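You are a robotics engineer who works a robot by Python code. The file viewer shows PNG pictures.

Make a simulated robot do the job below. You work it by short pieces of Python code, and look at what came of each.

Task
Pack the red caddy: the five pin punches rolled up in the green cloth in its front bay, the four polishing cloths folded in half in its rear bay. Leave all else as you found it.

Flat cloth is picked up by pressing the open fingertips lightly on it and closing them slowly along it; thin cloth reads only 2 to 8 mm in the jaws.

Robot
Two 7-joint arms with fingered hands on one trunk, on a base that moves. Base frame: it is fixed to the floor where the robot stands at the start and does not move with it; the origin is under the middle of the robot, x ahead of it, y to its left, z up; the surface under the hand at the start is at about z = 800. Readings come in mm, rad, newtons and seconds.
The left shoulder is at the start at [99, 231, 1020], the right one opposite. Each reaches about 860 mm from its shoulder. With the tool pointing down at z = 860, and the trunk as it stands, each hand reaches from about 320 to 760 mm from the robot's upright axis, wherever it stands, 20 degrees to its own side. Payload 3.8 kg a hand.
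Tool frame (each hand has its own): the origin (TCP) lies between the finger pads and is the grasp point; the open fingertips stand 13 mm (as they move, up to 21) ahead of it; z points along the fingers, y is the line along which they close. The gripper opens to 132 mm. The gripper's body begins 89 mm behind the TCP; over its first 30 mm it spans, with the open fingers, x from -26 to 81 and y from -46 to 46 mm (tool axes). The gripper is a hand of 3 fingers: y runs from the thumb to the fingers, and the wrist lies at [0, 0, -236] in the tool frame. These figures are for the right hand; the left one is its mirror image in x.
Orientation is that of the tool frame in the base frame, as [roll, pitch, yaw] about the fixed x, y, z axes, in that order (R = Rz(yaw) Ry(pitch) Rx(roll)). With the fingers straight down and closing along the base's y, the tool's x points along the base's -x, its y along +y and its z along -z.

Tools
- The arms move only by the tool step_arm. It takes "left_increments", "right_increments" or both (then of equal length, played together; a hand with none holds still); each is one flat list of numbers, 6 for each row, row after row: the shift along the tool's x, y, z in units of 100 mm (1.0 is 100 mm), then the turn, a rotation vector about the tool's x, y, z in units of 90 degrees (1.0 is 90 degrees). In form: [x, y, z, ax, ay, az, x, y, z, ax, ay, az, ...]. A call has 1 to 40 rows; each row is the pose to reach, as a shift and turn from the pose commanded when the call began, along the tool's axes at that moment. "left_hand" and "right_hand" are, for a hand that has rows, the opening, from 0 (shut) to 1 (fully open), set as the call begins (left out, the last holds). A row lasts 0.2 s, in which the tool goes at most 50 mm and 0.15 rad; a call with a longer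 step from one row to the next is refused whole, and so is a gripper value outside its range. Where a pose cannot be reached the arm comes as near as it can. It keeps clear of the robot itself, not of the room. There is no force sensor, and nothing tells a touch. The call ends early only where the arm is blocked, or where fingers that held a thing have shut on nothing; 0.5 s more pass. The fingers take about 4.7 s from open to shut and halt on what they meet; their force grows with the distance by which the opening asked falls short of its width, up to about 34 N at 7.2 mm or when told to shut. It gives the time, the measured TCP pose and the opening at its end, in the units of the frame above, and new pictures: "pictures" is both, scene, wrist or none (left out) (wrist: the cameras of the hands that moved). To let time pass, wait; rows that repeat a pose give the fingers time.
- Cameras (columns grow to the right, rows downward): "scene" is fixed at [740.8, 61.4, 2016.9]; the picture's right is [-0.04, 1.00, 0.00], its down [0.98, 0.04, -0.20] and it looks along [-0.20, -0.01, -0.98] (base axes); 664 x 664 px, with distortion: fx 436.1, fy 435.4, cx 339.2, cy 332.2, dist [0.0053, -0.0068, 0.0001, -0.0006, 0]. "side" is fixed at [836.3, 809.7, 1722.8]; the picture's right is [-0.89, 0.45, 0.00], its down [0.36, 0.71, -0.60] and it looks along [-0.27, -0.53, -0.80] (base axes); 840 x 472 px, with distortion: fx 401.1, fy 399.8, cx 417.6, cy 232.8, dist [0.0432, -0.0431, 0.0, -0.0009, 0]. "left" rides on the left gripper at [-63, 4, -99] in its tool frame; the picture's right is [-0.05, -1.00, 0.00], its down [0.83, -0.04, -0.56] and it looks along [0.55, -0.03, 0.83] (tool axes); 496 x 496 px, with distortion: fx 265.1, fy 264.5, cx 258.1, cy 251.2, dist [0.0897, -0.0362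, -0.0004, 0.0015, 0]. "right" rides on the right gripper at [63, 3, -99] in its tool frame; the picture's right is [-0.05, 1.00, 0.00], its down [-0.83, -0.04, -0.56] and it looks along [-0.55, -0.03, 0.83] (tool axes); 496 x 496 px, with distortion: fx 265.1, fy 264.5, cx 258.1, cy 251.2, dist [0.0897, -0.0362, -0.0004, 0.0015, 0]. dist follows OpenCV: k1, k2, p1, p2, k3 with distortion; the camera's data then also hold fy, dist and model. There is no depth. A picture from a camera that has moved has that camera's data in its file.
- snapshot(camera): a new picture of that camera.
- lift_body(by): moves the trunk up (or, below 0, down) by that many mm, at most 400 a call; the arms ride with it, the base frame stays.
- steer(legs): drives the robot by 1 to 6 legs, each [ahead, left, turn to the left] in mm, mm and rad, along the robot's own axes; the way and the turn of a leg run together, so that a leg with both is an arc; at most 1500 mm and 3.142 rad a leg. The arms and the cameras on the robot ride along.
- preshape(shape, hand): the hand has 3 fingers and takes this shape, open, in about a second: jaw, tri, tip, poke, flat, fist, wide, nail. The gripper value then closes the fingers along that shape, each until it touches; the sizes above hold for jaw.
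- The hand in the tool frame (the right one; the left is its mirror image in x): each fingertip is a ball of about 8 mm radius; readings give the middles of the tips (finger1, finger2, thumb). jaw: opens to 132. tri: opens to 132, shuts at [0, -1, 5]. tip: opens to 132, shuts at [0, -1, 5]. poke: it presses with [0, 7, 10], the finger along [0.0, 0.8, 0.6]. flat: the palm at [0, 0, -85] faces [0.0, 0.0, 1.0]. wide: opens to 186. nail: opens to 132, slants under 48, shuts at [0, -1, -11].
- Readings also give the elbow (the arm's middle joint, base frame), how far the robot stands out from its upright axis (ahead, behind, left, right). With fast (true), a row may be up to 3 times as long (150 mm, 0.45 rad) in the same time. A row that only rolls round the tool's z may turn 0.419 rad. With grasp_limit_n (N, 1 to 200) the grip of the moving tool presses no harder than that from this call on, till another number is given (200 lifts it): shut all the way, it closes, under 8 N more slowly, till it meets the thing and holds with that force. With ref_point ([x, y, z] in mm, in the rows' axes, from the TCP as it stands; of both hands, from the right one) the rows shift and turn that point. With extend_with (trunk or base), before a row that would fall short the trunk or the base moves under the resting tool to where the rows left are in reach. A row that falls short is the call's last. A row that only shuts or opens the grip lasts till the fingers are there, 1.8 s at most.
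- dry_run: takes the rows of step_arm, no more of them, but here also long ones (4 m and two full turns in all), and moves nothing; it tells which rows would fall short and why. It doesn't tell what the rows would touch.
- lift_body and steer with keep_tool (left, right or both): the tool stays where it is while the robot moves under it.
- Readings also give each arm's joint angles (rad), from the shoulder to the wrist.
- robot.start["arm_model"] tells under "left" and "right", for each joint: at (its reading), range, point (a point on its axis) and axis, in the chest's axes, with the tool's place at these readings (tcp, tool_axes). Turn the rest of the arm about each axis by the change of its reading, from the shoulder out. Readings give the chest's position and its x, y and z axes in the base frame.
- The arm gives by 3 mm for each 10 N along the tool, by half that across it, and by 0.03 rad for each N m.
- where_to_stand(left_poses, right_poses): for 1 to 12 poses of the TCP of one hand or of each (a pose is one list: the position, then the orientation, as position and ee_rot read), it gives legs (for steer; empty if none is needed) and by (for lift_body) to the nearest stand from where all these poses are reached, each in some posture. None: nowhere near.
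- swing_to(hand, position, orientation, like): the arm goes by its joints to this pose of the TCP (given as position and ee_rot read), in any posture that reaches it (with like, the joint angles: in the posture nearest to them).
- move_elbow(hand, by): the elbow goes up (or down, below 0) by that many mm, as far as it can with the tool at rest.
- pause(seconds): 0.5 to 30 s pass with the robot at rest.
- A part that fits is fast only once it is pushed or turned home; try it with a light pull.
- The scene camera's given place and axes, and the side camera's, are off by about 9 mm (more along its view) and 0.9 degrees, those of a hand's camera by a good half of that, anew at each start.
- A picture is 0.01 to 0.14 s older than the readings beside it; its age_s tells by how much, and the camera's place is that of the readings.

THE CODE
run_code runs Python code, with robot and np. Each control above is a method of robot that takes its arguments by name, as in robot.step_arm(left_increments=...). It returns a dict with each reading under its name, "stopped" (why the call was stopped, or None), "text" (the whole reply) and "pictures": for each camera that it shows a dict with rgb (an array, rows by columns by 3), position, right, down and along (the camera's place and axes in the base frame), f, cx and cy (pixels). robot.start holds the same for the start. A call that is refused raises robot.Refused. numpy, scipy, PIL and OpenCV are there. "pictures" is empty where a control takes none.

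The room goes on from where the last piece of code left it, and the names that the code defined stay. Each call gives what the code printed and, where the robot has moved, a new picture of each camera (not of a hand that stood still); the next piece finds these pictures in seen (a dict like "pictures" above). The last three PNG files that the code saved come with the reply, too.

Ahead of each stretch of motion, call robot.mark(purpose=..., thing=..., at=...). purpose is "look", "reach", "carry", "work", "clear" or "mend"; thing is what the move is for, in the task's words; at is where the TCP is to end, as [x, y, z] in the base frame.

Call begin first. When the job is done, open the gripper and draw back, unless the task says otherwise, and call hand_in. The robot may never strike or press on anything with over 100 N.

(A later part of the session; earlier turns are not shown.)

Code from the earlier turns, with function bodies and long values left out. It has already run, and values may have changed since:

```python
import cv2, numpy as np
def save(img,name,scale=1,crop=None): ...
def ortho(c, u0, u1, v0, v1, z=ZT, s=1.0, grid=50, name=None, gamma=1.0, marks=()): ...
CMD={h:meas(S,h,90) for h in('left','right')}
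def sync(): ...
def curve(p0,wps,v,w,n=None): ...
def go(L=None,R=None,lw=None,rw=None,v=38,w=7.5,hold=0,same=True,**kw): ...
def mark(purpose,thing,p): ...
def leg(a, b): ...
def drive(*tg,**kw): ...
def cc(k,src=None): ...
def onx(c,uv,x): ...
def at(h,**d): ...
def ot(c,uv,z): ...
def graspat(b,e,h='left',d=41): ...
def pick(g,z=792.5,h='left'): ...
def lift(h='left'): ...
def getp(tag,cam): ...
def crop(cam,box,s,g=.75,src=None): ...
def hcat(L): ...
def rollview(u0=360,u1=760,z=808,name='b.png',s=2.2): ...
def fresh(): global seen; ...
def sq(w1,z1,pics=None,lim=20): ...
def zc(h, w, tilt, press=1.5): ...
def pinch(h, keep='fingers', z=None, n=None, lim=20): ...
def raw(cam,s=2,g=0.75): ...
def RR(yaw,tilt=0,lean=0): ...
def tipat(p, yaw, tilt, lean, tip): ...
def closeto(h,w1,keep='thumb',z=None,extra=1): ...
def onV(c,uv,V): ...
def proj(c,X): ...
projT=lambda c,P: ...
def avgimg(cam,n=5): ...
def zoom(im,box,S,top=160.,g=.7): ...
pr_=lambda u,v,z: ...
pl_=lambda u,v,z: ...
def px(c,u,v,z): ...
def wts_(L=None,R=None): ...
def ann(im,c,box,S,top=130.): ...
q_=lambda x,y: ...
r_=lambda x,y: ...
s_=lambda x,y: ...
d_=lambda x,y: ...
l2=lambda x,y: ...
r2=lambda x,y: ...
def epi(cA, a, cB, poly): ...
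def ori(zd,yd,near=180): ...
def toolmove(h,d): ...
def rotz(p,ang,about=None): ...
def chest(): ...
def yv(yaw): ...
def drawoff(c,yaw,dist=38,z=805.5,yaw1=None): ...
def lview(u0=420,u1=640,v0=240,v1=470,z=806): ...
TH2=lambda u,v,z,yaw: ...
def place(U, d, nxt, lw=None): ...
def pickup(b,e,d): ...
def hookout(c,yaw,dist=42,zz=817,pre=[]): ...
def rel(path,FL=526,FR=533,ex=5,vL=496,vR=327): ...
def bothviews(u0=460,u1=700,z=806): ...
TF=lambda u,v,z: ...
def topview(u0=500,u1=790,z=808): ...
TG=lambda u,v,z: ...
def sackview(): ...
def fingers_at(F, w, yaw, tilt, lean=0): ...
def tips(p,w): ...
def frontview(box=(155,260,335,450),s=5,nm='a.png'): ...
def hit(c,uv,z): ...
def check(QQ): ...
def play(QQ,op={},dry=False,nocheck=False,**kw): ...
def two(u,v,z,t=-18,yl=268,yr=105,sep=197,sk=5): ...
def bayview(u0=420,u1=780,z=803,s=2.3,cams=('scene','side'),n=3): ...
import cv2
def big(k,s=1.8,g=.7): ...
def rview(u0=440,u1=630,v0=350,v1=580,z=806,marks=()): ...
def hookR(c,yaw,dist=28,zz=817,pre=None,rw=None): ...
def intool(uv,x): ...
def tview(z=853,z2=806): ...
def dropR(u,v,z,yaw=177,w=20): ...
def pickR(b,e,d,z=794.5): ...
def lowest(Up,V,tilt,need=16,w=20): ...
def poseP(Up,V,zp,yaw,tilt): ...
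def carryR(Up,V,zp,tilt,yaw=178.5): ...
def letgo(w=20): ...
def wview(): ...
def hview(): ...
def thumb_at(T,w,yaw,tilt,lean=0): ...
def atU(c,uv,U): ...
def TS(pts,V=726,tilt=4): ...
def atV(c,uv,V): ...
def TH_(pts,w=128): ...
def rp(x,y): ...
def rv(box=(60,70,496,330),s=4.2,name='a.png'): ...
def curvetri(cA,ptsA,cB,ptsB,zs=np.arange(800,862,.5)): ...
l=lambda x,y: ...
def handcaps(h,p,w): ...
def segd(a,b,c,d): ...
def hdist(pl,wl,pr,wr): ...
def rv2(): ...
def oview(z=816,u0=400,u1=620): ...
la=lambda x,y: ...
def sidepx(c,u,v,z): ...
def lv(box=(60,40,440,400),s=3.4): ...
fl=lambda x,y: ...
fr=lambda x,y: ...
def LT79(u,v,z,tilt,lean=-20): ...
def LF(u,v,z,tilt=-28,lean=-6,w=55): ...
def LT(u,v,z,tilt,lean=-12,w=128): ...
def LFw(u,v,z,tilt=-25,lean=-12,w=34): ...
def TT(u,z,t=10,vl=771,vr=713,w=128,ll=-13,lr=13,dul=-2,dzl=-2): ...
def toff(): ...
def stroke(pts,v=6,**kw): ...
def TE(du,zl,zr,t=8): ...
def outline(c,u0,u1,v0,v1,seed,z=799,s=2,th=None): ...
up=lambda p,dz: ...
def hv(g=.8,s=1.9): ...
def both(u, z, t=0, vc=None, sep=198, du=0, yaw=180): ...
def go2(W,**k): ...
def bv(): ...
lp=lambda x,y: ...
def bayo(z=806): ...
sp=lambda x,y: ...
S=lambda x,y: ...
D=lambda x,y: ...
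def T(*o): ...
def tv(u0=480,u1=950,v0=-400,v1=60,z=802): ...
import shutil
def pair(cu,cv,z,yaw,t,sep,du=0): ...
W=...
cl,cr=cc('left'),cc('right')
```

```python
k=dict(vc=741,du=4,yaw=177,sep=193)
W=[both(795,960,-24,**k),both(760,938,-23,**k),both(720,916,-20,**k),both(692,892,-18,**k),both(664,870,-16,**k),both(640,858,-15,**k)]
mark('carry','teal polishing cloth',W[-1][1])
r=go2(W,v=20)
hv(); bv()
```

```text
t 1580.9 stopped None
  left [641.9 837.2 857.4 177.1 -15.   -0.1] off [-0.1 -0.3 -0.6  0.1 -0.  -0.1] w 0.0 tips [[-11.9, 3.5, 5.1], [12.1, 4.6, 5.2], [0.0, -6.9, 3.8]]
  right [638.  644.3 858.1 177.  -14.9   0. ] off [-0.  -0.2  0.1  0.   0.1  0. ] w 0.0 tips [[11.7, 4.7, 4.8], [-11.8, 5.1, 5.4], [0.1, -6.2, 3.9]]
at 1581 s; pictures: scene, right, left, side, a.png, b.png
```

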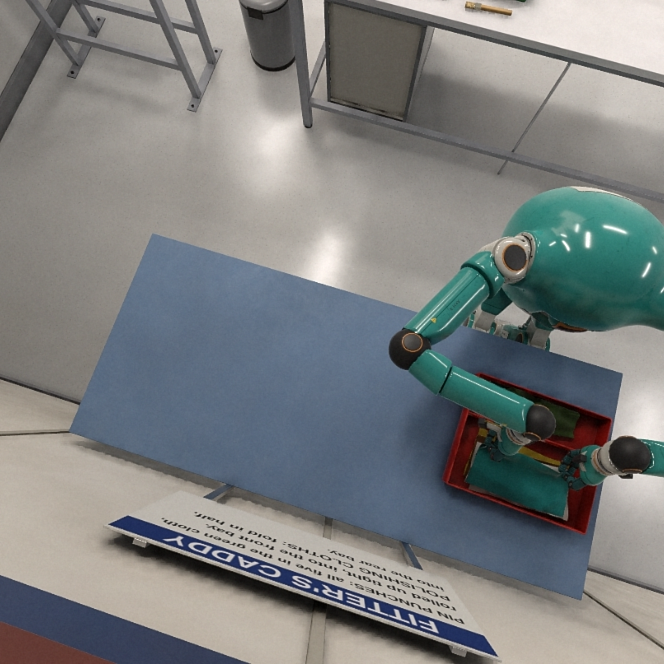

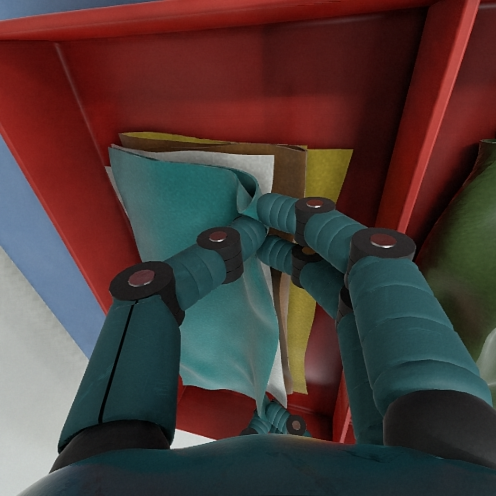

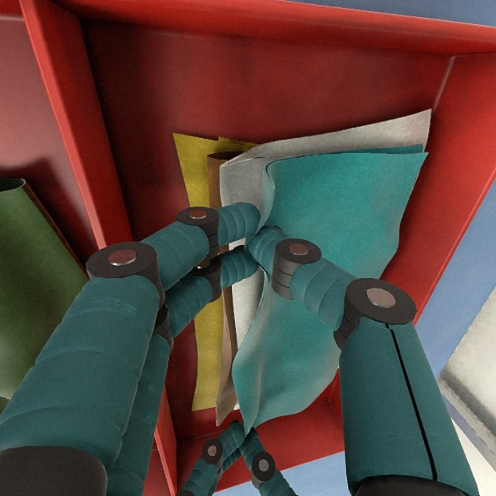

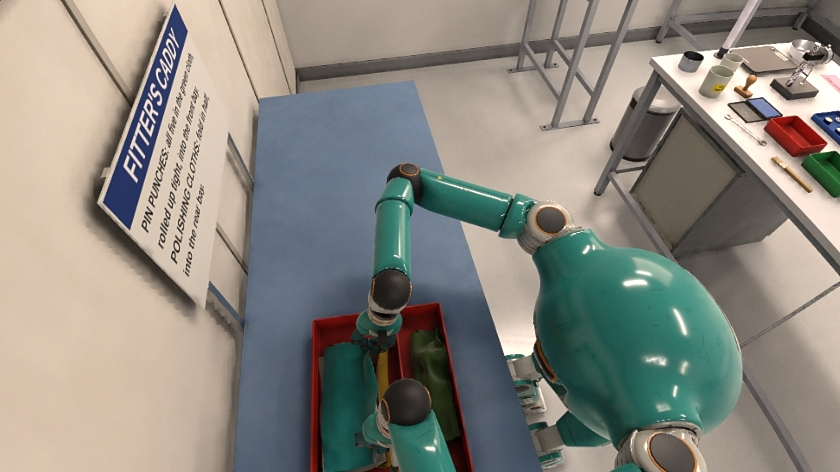

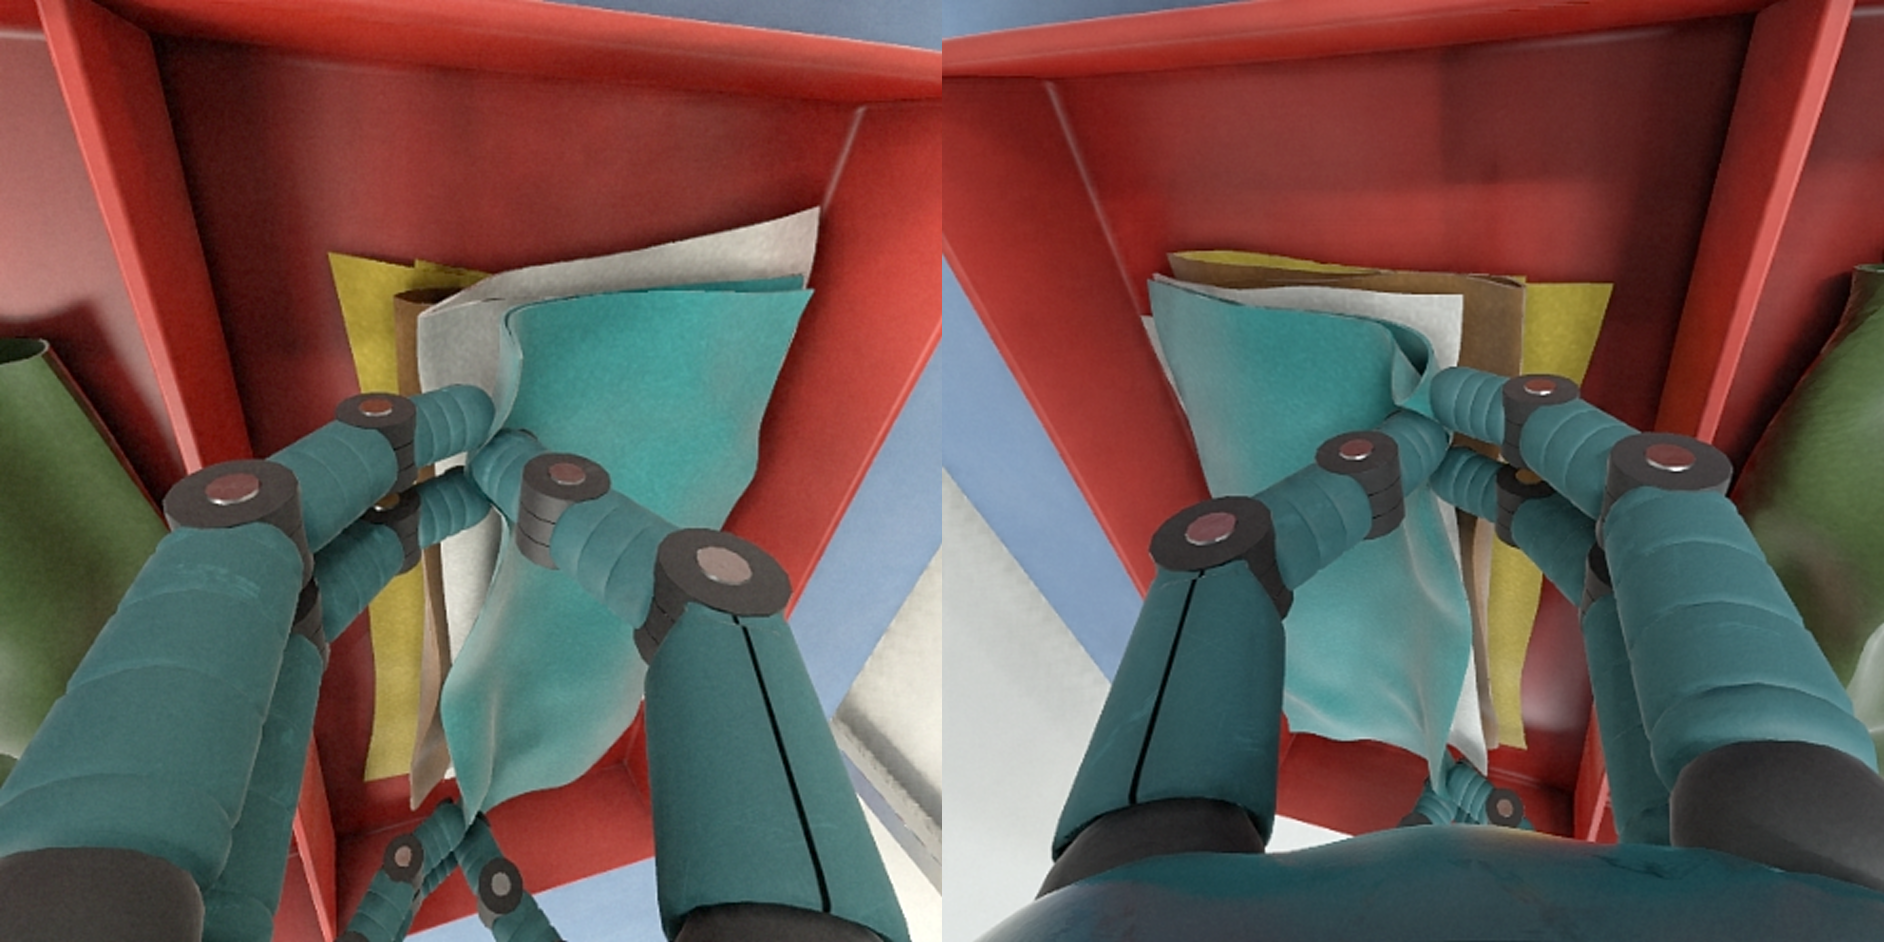

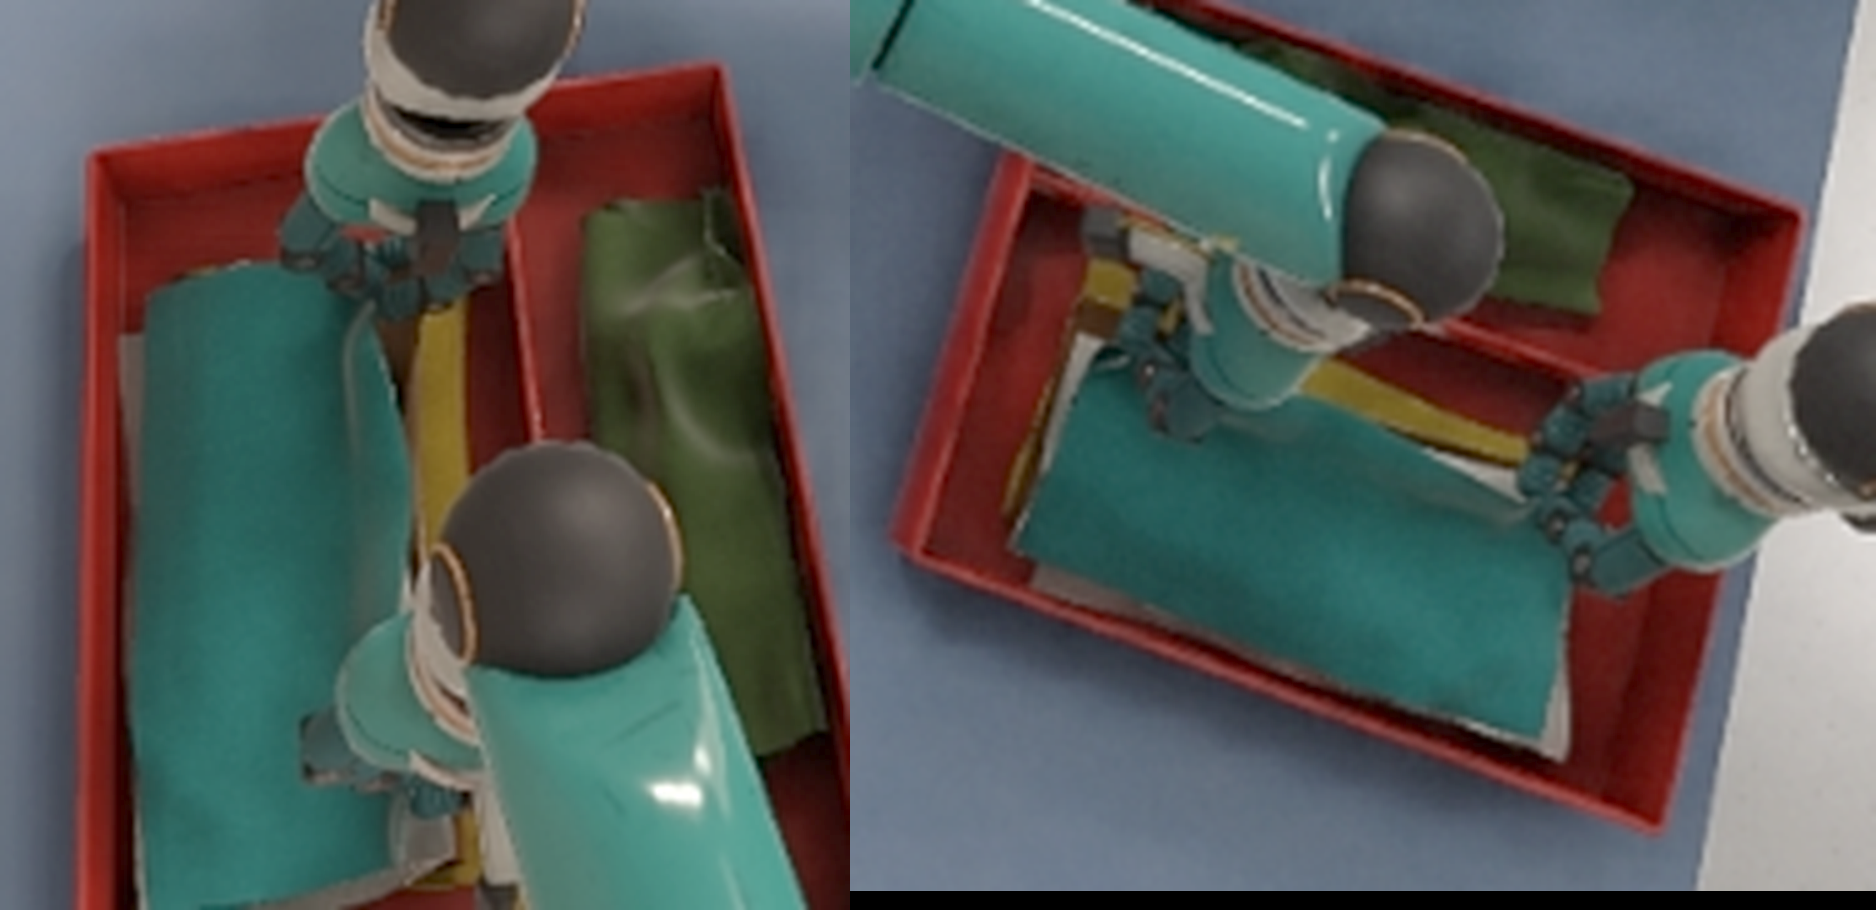

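```python
mark('carry','teal polishing cloth',both(631,848,-16,**k)[1])
r=go2([both(632,848,-16,**k)],v=8)
mark('clear','teal polishing cloth',both(615,905,-14,**k)[1])
a,b=both(622,848,-15,**k)
r=play({'left':curve(CMD['left'],[a],10,5,5),'right':curve(CMD['right'],[b],10,5,5)},{'left':22,'right':22})
hv(); shutil.copy('a.png','c.png')
r=go2([both(617,866,-15,**k),both(615,905,-14,**k)],v=14)
hv(); bv()
```

```text
t 1582.2 stopped None
  left [634.3 836.9 847.8 177.1 -16.1  -0.2] off [ 0.3 -0.6 -0.2  0.1 -0.1 -0.2] w 0.0 tips [[-11.9, 3.5, 5.1], [12.1, 4.6, 5.2], [0.0, -6.9, 3.8]]
  right [630.5 643.9 847.9 177.1 -15.9   0.3] off [ 0.5 -0.6 -0.1  0.1  0.1  0.3] w 0.0 tips [[11.7, 4.7, 4.8], [-11.8, 5.1, 5.4], [0.1, -6.2, 3.9]]
t 1583.7 stopped None
  left [625.3 836.8 848.3 177.2 -14.9  -0. ] off [ 1.3 -0.7  0.3  0.2  0.1 -0. ] w 21.4 tips [[-12.8, 18.4, 4.8], [12.4, 17.9, 5.2], [0.5, -20.3, 3.0]]
  right [622.2 644.2 848.3 176.8 -15.2   0.1] off [ 2.2 -0.3  0.3 -0.2 -0.2  0.1] w 22.6 tips [[12.4, 16.4, 4.2], [-11.2, 18.3, 5.7], [-0.3, -20.4, 4.5]]
t 1585.5 stopped None
  left [617.1 837.2 905.3 177.  -13.9   0.1] off [ 0.1 -0.3  0.3 -0.   0.1  0.1] w 21.4 tips [[-11.6, 19.1, 6.2], [11.8, 18.9, 5.1], [0.5, -20.3, 3.0]]
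  right [613.  643.7 904.4 177.  -14.2  -0.2] off [-0.  -0.8 -0.6  0.  -0.2 -0.2] w 22.9 tips [[11.3, 19.9, 5.4], [-11.9, 19.6, 5.1], [-0.3, -20.4, 4.5]]
at 1586 s; pictures: scene, right, left, side, c.png, a.png, b.png
```

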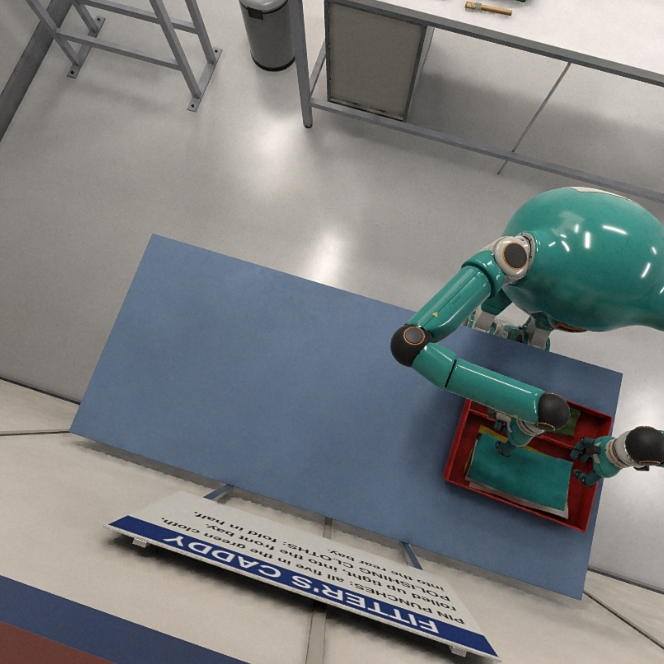

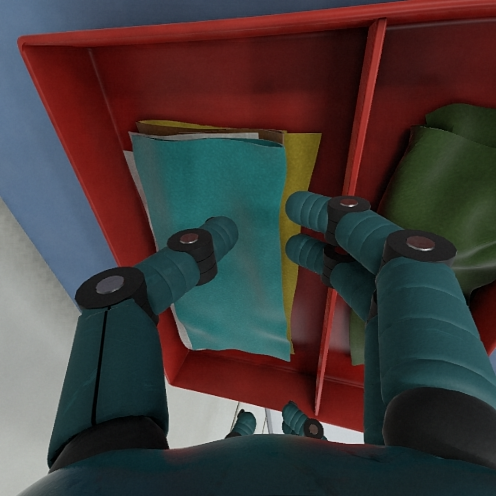

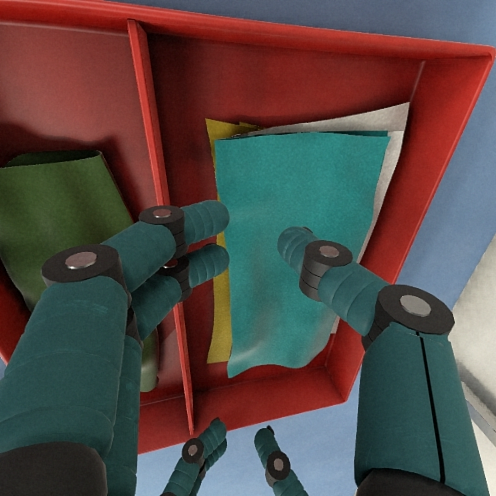

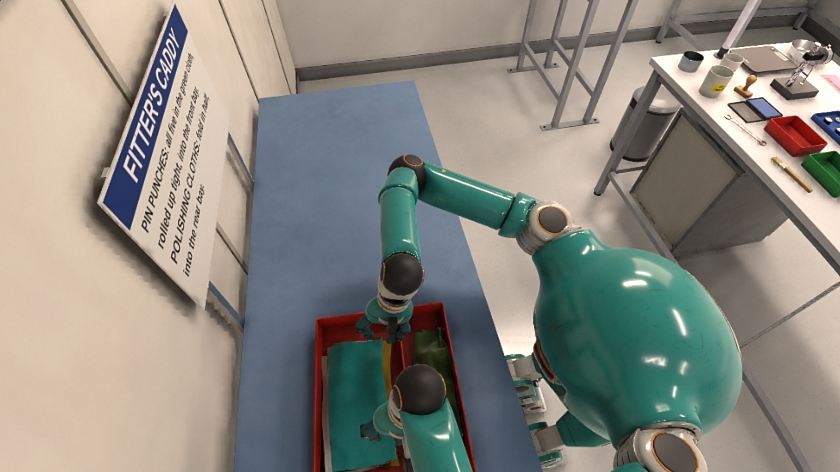

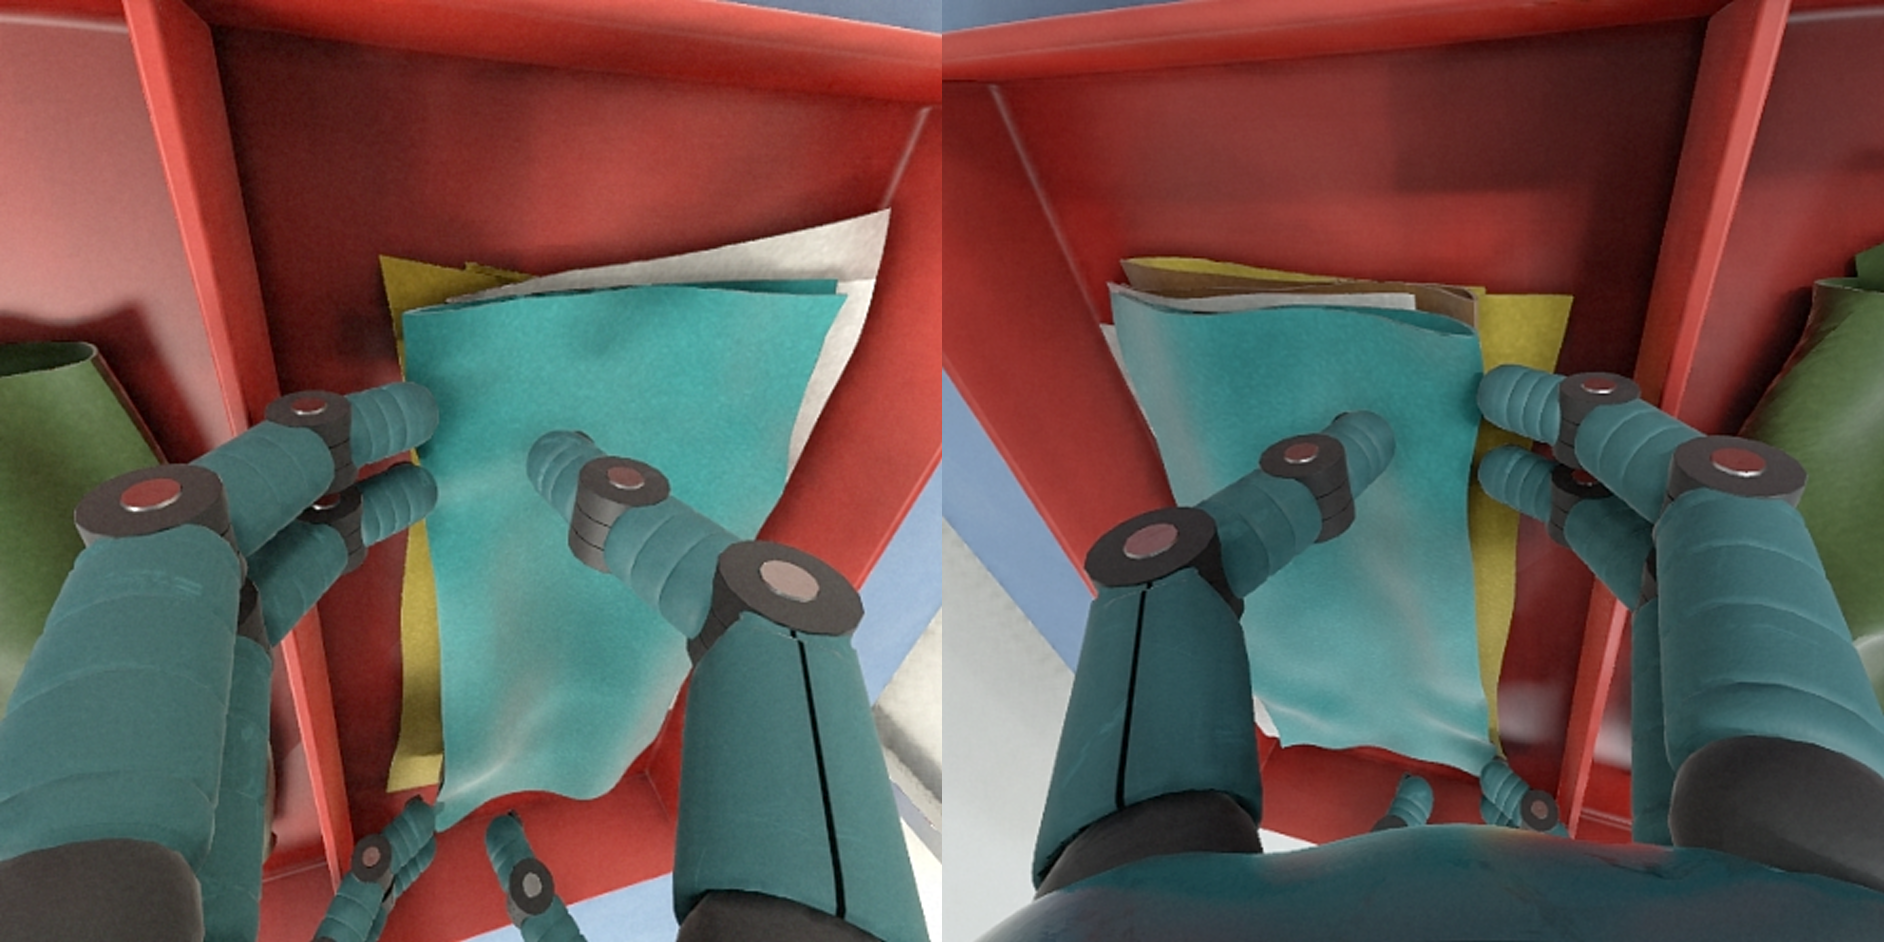

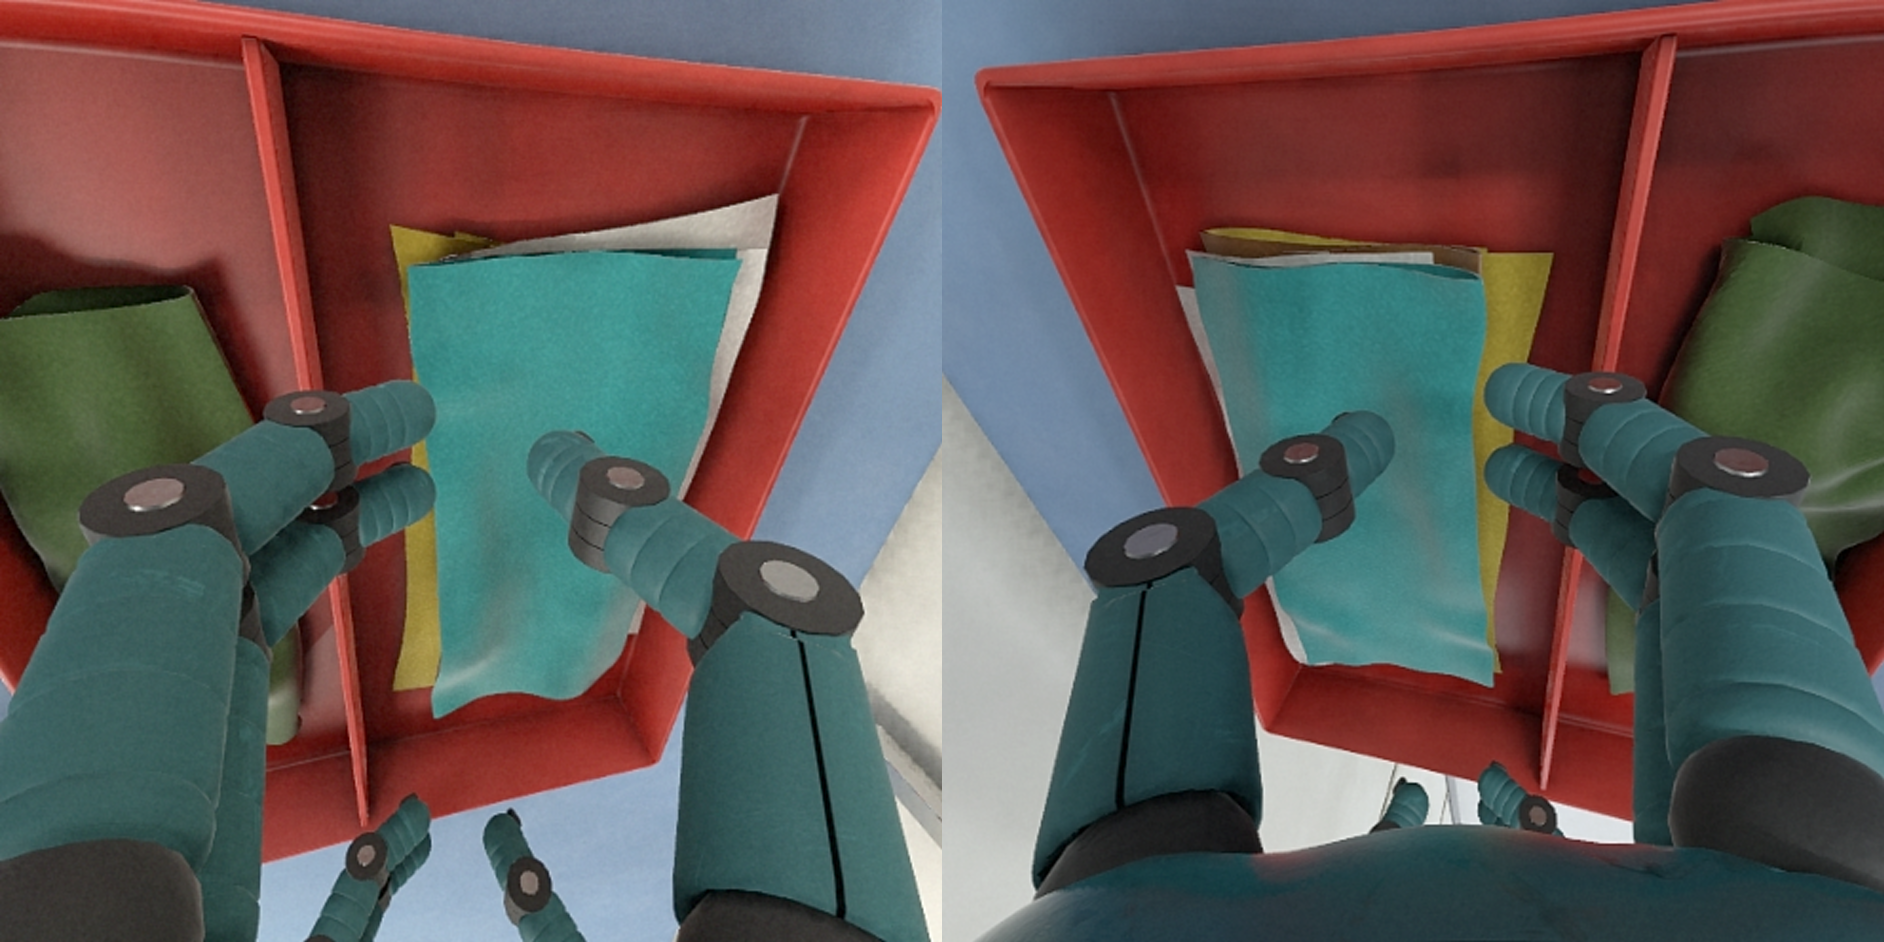

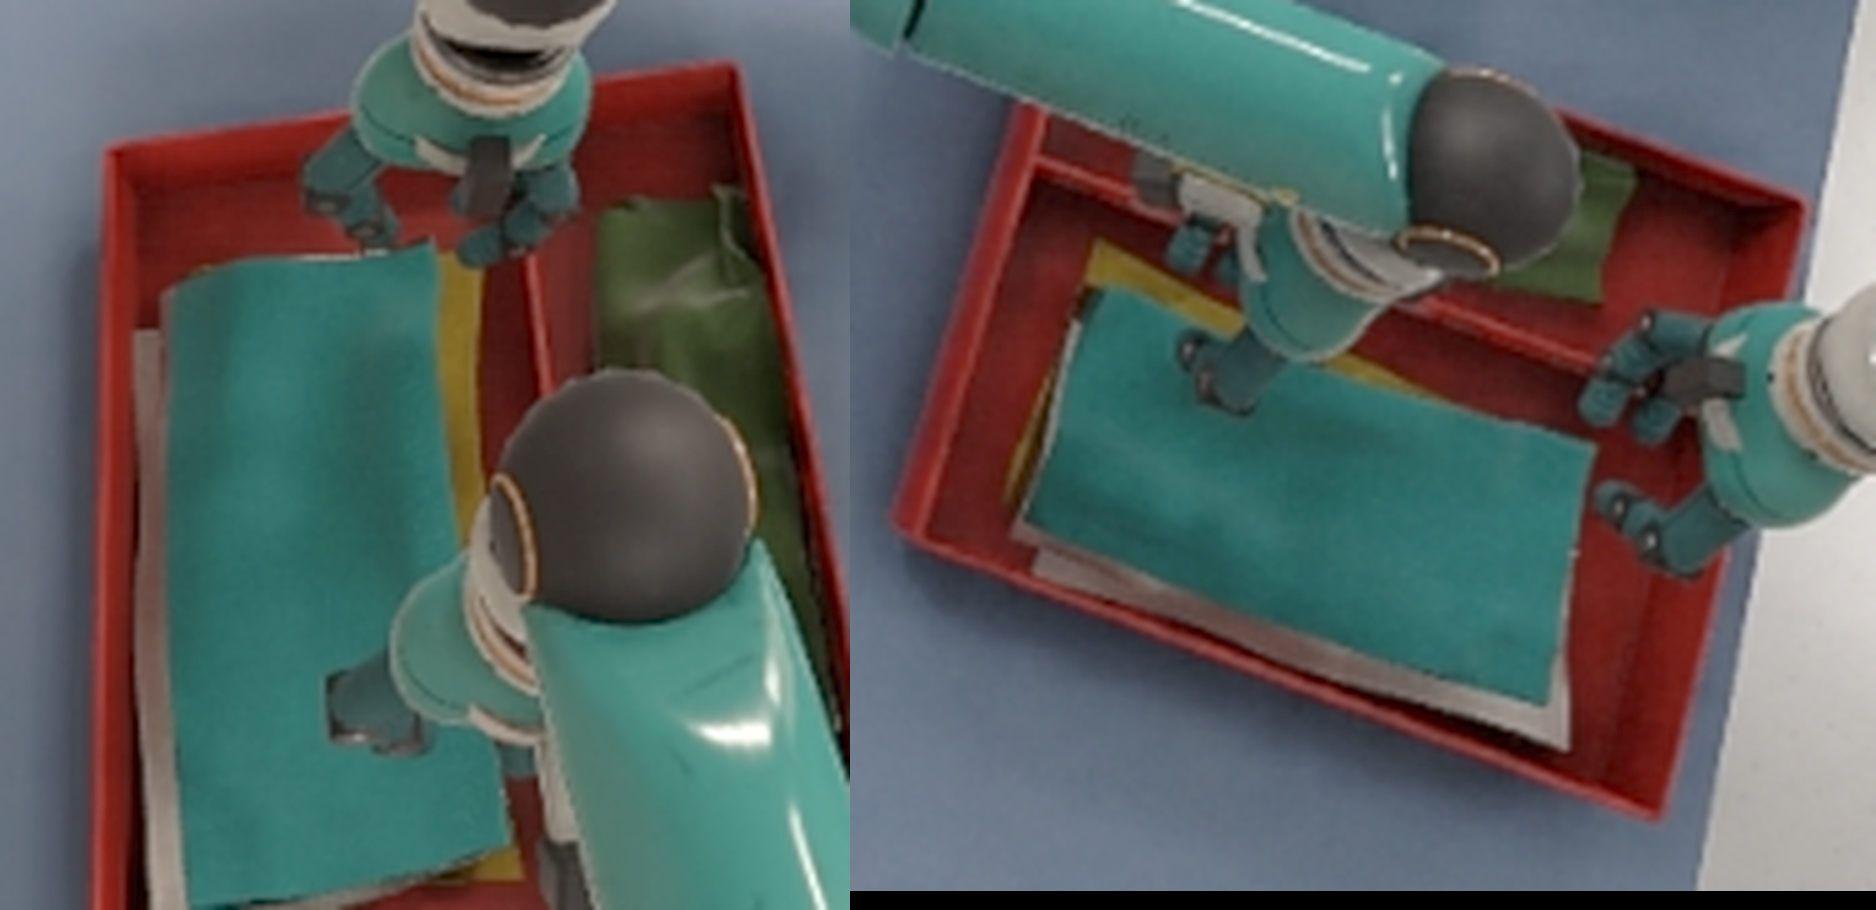

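```python
L=[(590,848,950,178,-8,0),(520,880,1010,180,0,0)]
R=[(586,632,950,178,-8,0),(520,595,1010,180,0,0)]
mark('clear','red caddy',R[-1])
go(L=L,R=R,v=30,dry=True)
r=go(L=L,R=R,v=22,lw=132,rw=132)
hv(); bv()
```

```text
8 rows: every row is in reach
left fingertips at the last pose, as now bent (base frame): [[723.0, 723.0, 1004.0], [716.0, 700.0, 1005.0], [757.0, 701.0, 1006.0]]
right fingertips at the last pose, as now bent (base frame): [[640.0, 426.0, 1005.0], [645.0, 450.0, 1005.0], [680.0, 427.0, 1006.0]]
t 1587.8 stopped None
  left [ 519.6  880.2 1010.   179.8   -0.1    0.2] off [-0.4  0.2  0.  -0.2 -0.1  0.2] w 131.4 tips [[-12.5, 74.0, 5.2], [11.9, 74.4, 5.6], [0.3, -74.5, 4.0]]
  right [ 519.3  594.3 1010.1  179.9    0.     0. ] off [-0.7 -0.7  0.1 -0.1  0.   0. ] w 130.8 tips [[11.6, 74.4, 5.4], [-11.5, 74.0, 4.7], [-0.2, -76.1, 3.3]]
at 1588 s; pictures: scene, right, left, side, a.png, b.png
```

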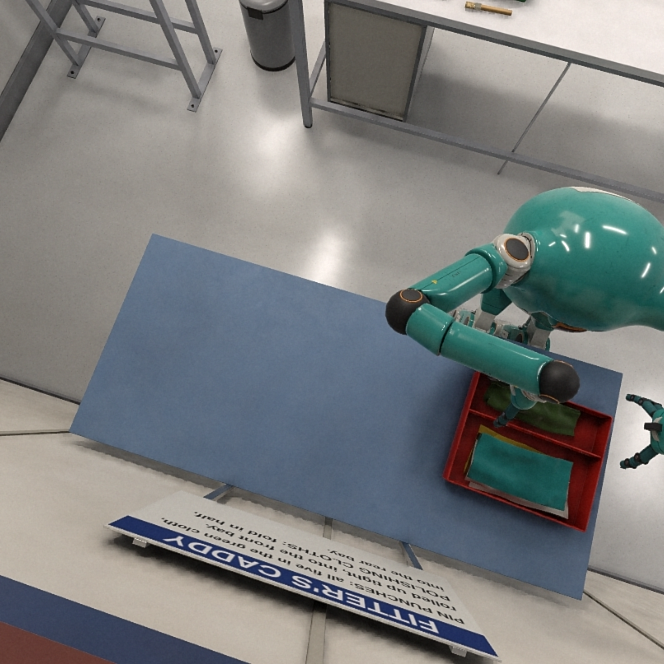

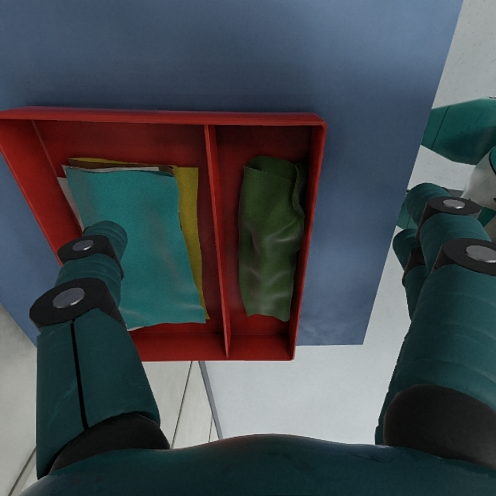

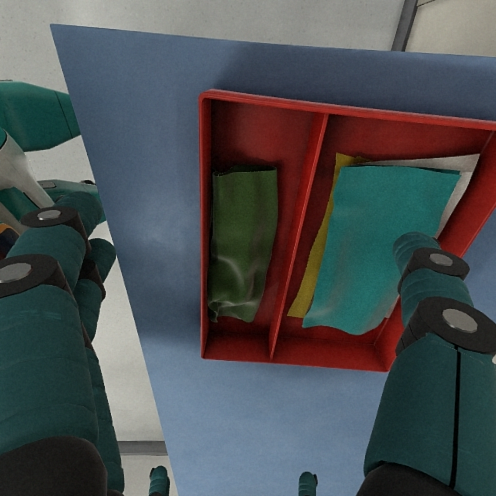

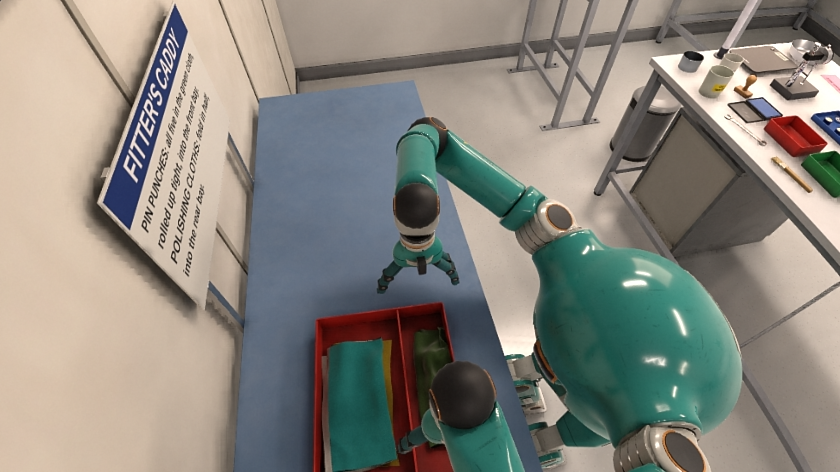

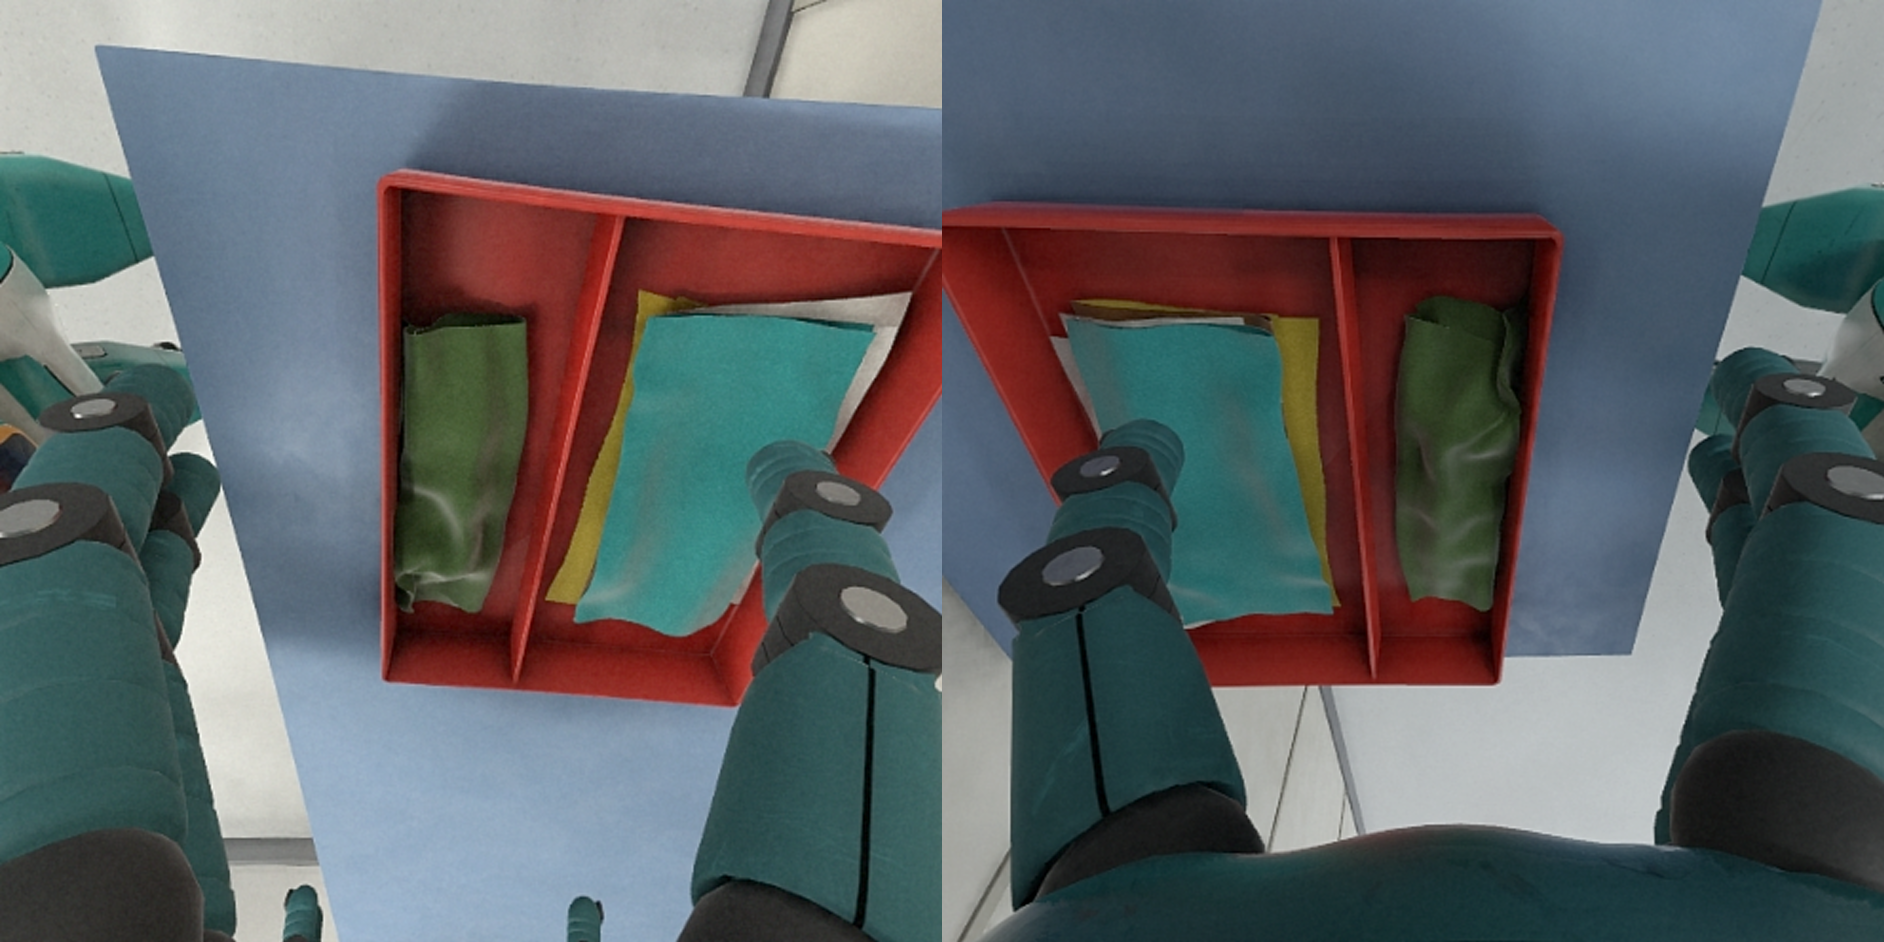

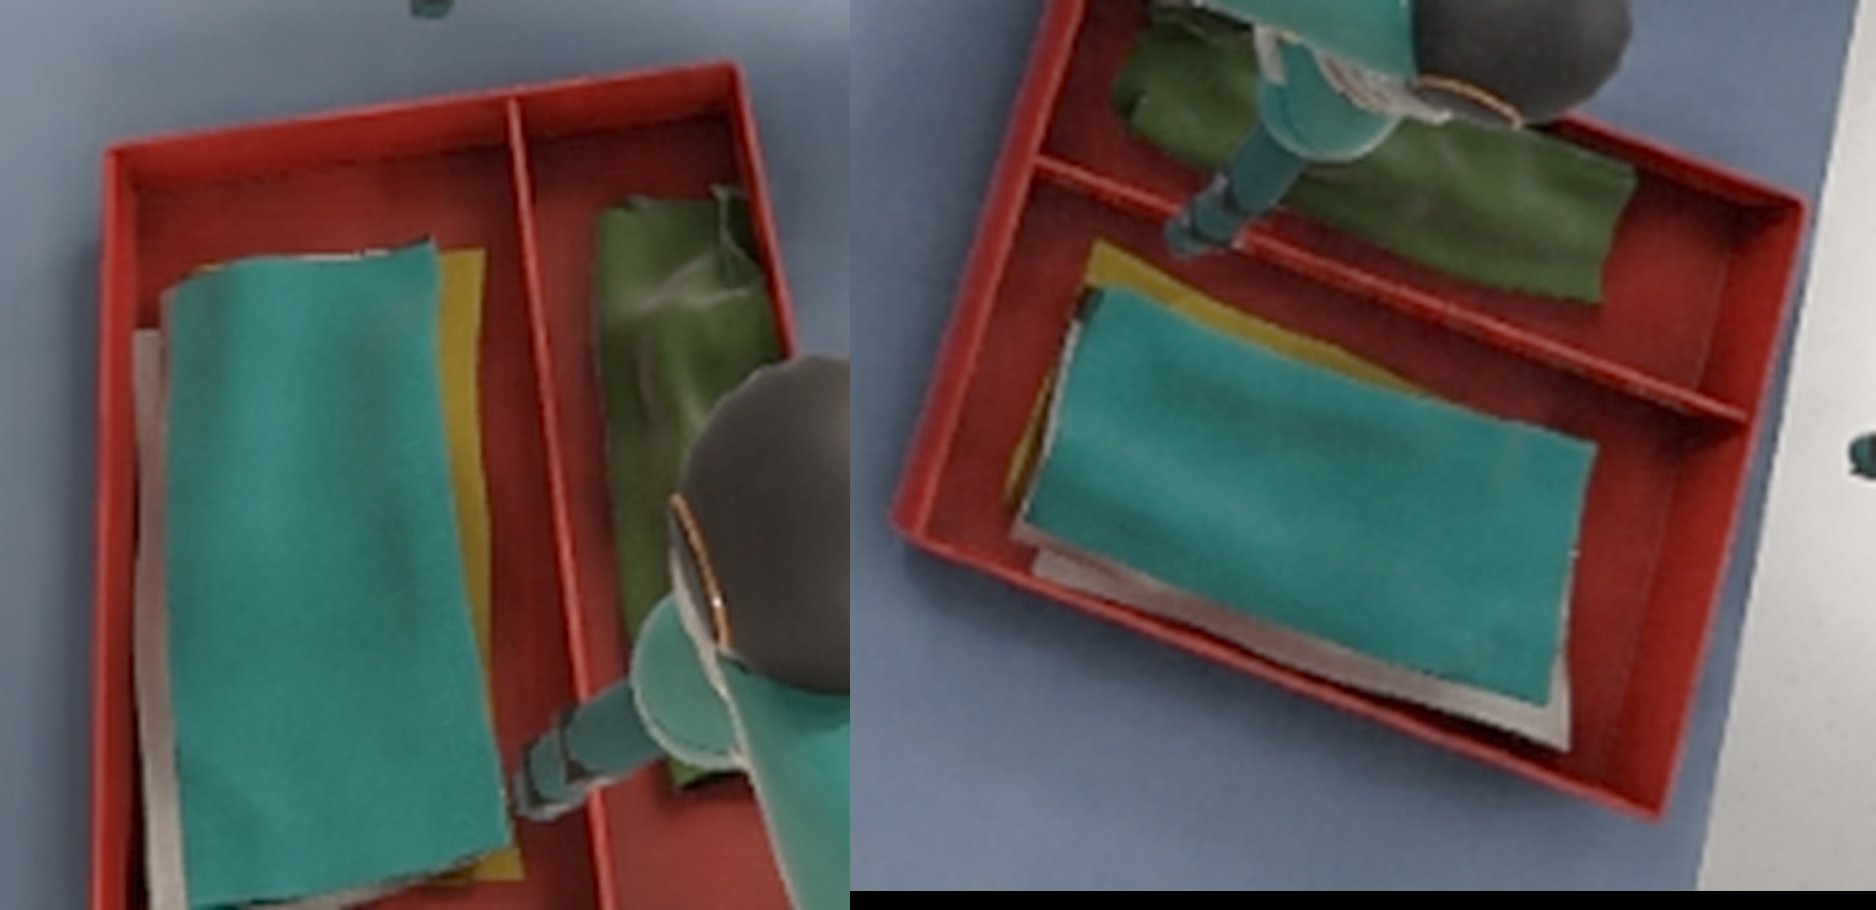

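```python
fresh()
S=robot.start['pictures']
a=cv2.resize(np.ascontiguousarray(S['scene']['rgb']),None,fx=1.4,fy=1.4,interpolation=cv2.INTER_CUBIC); b=cv2.resize(np.ascontiguousarray(seen['scene']['rgb']),None,fx=1.4,fy=1.4,interpolation=cv2.INTER_CUBIC)
save(hcat([a,b]),'a.png')
save(np.vstack([cv2.resize(np.ascontiguousarray(x['side']['rgb']),None,fx=1.5,fy=1.5,interpolation=cv2.INTER_CUBIC) for x in (S,seen)]),'b.png')
A=ortho(cc('scene',S),420,820,520,960,z=852,s=2,grid=20,gamma=.75); B=ortho(cc('scene'),420,820,520,960,z=852,s=2,grid=20,gamma=.75)
save(hcat([A,B]),'c.png')
```

```text
at 1588 s; pictures: a.png, b.png, c.png
```

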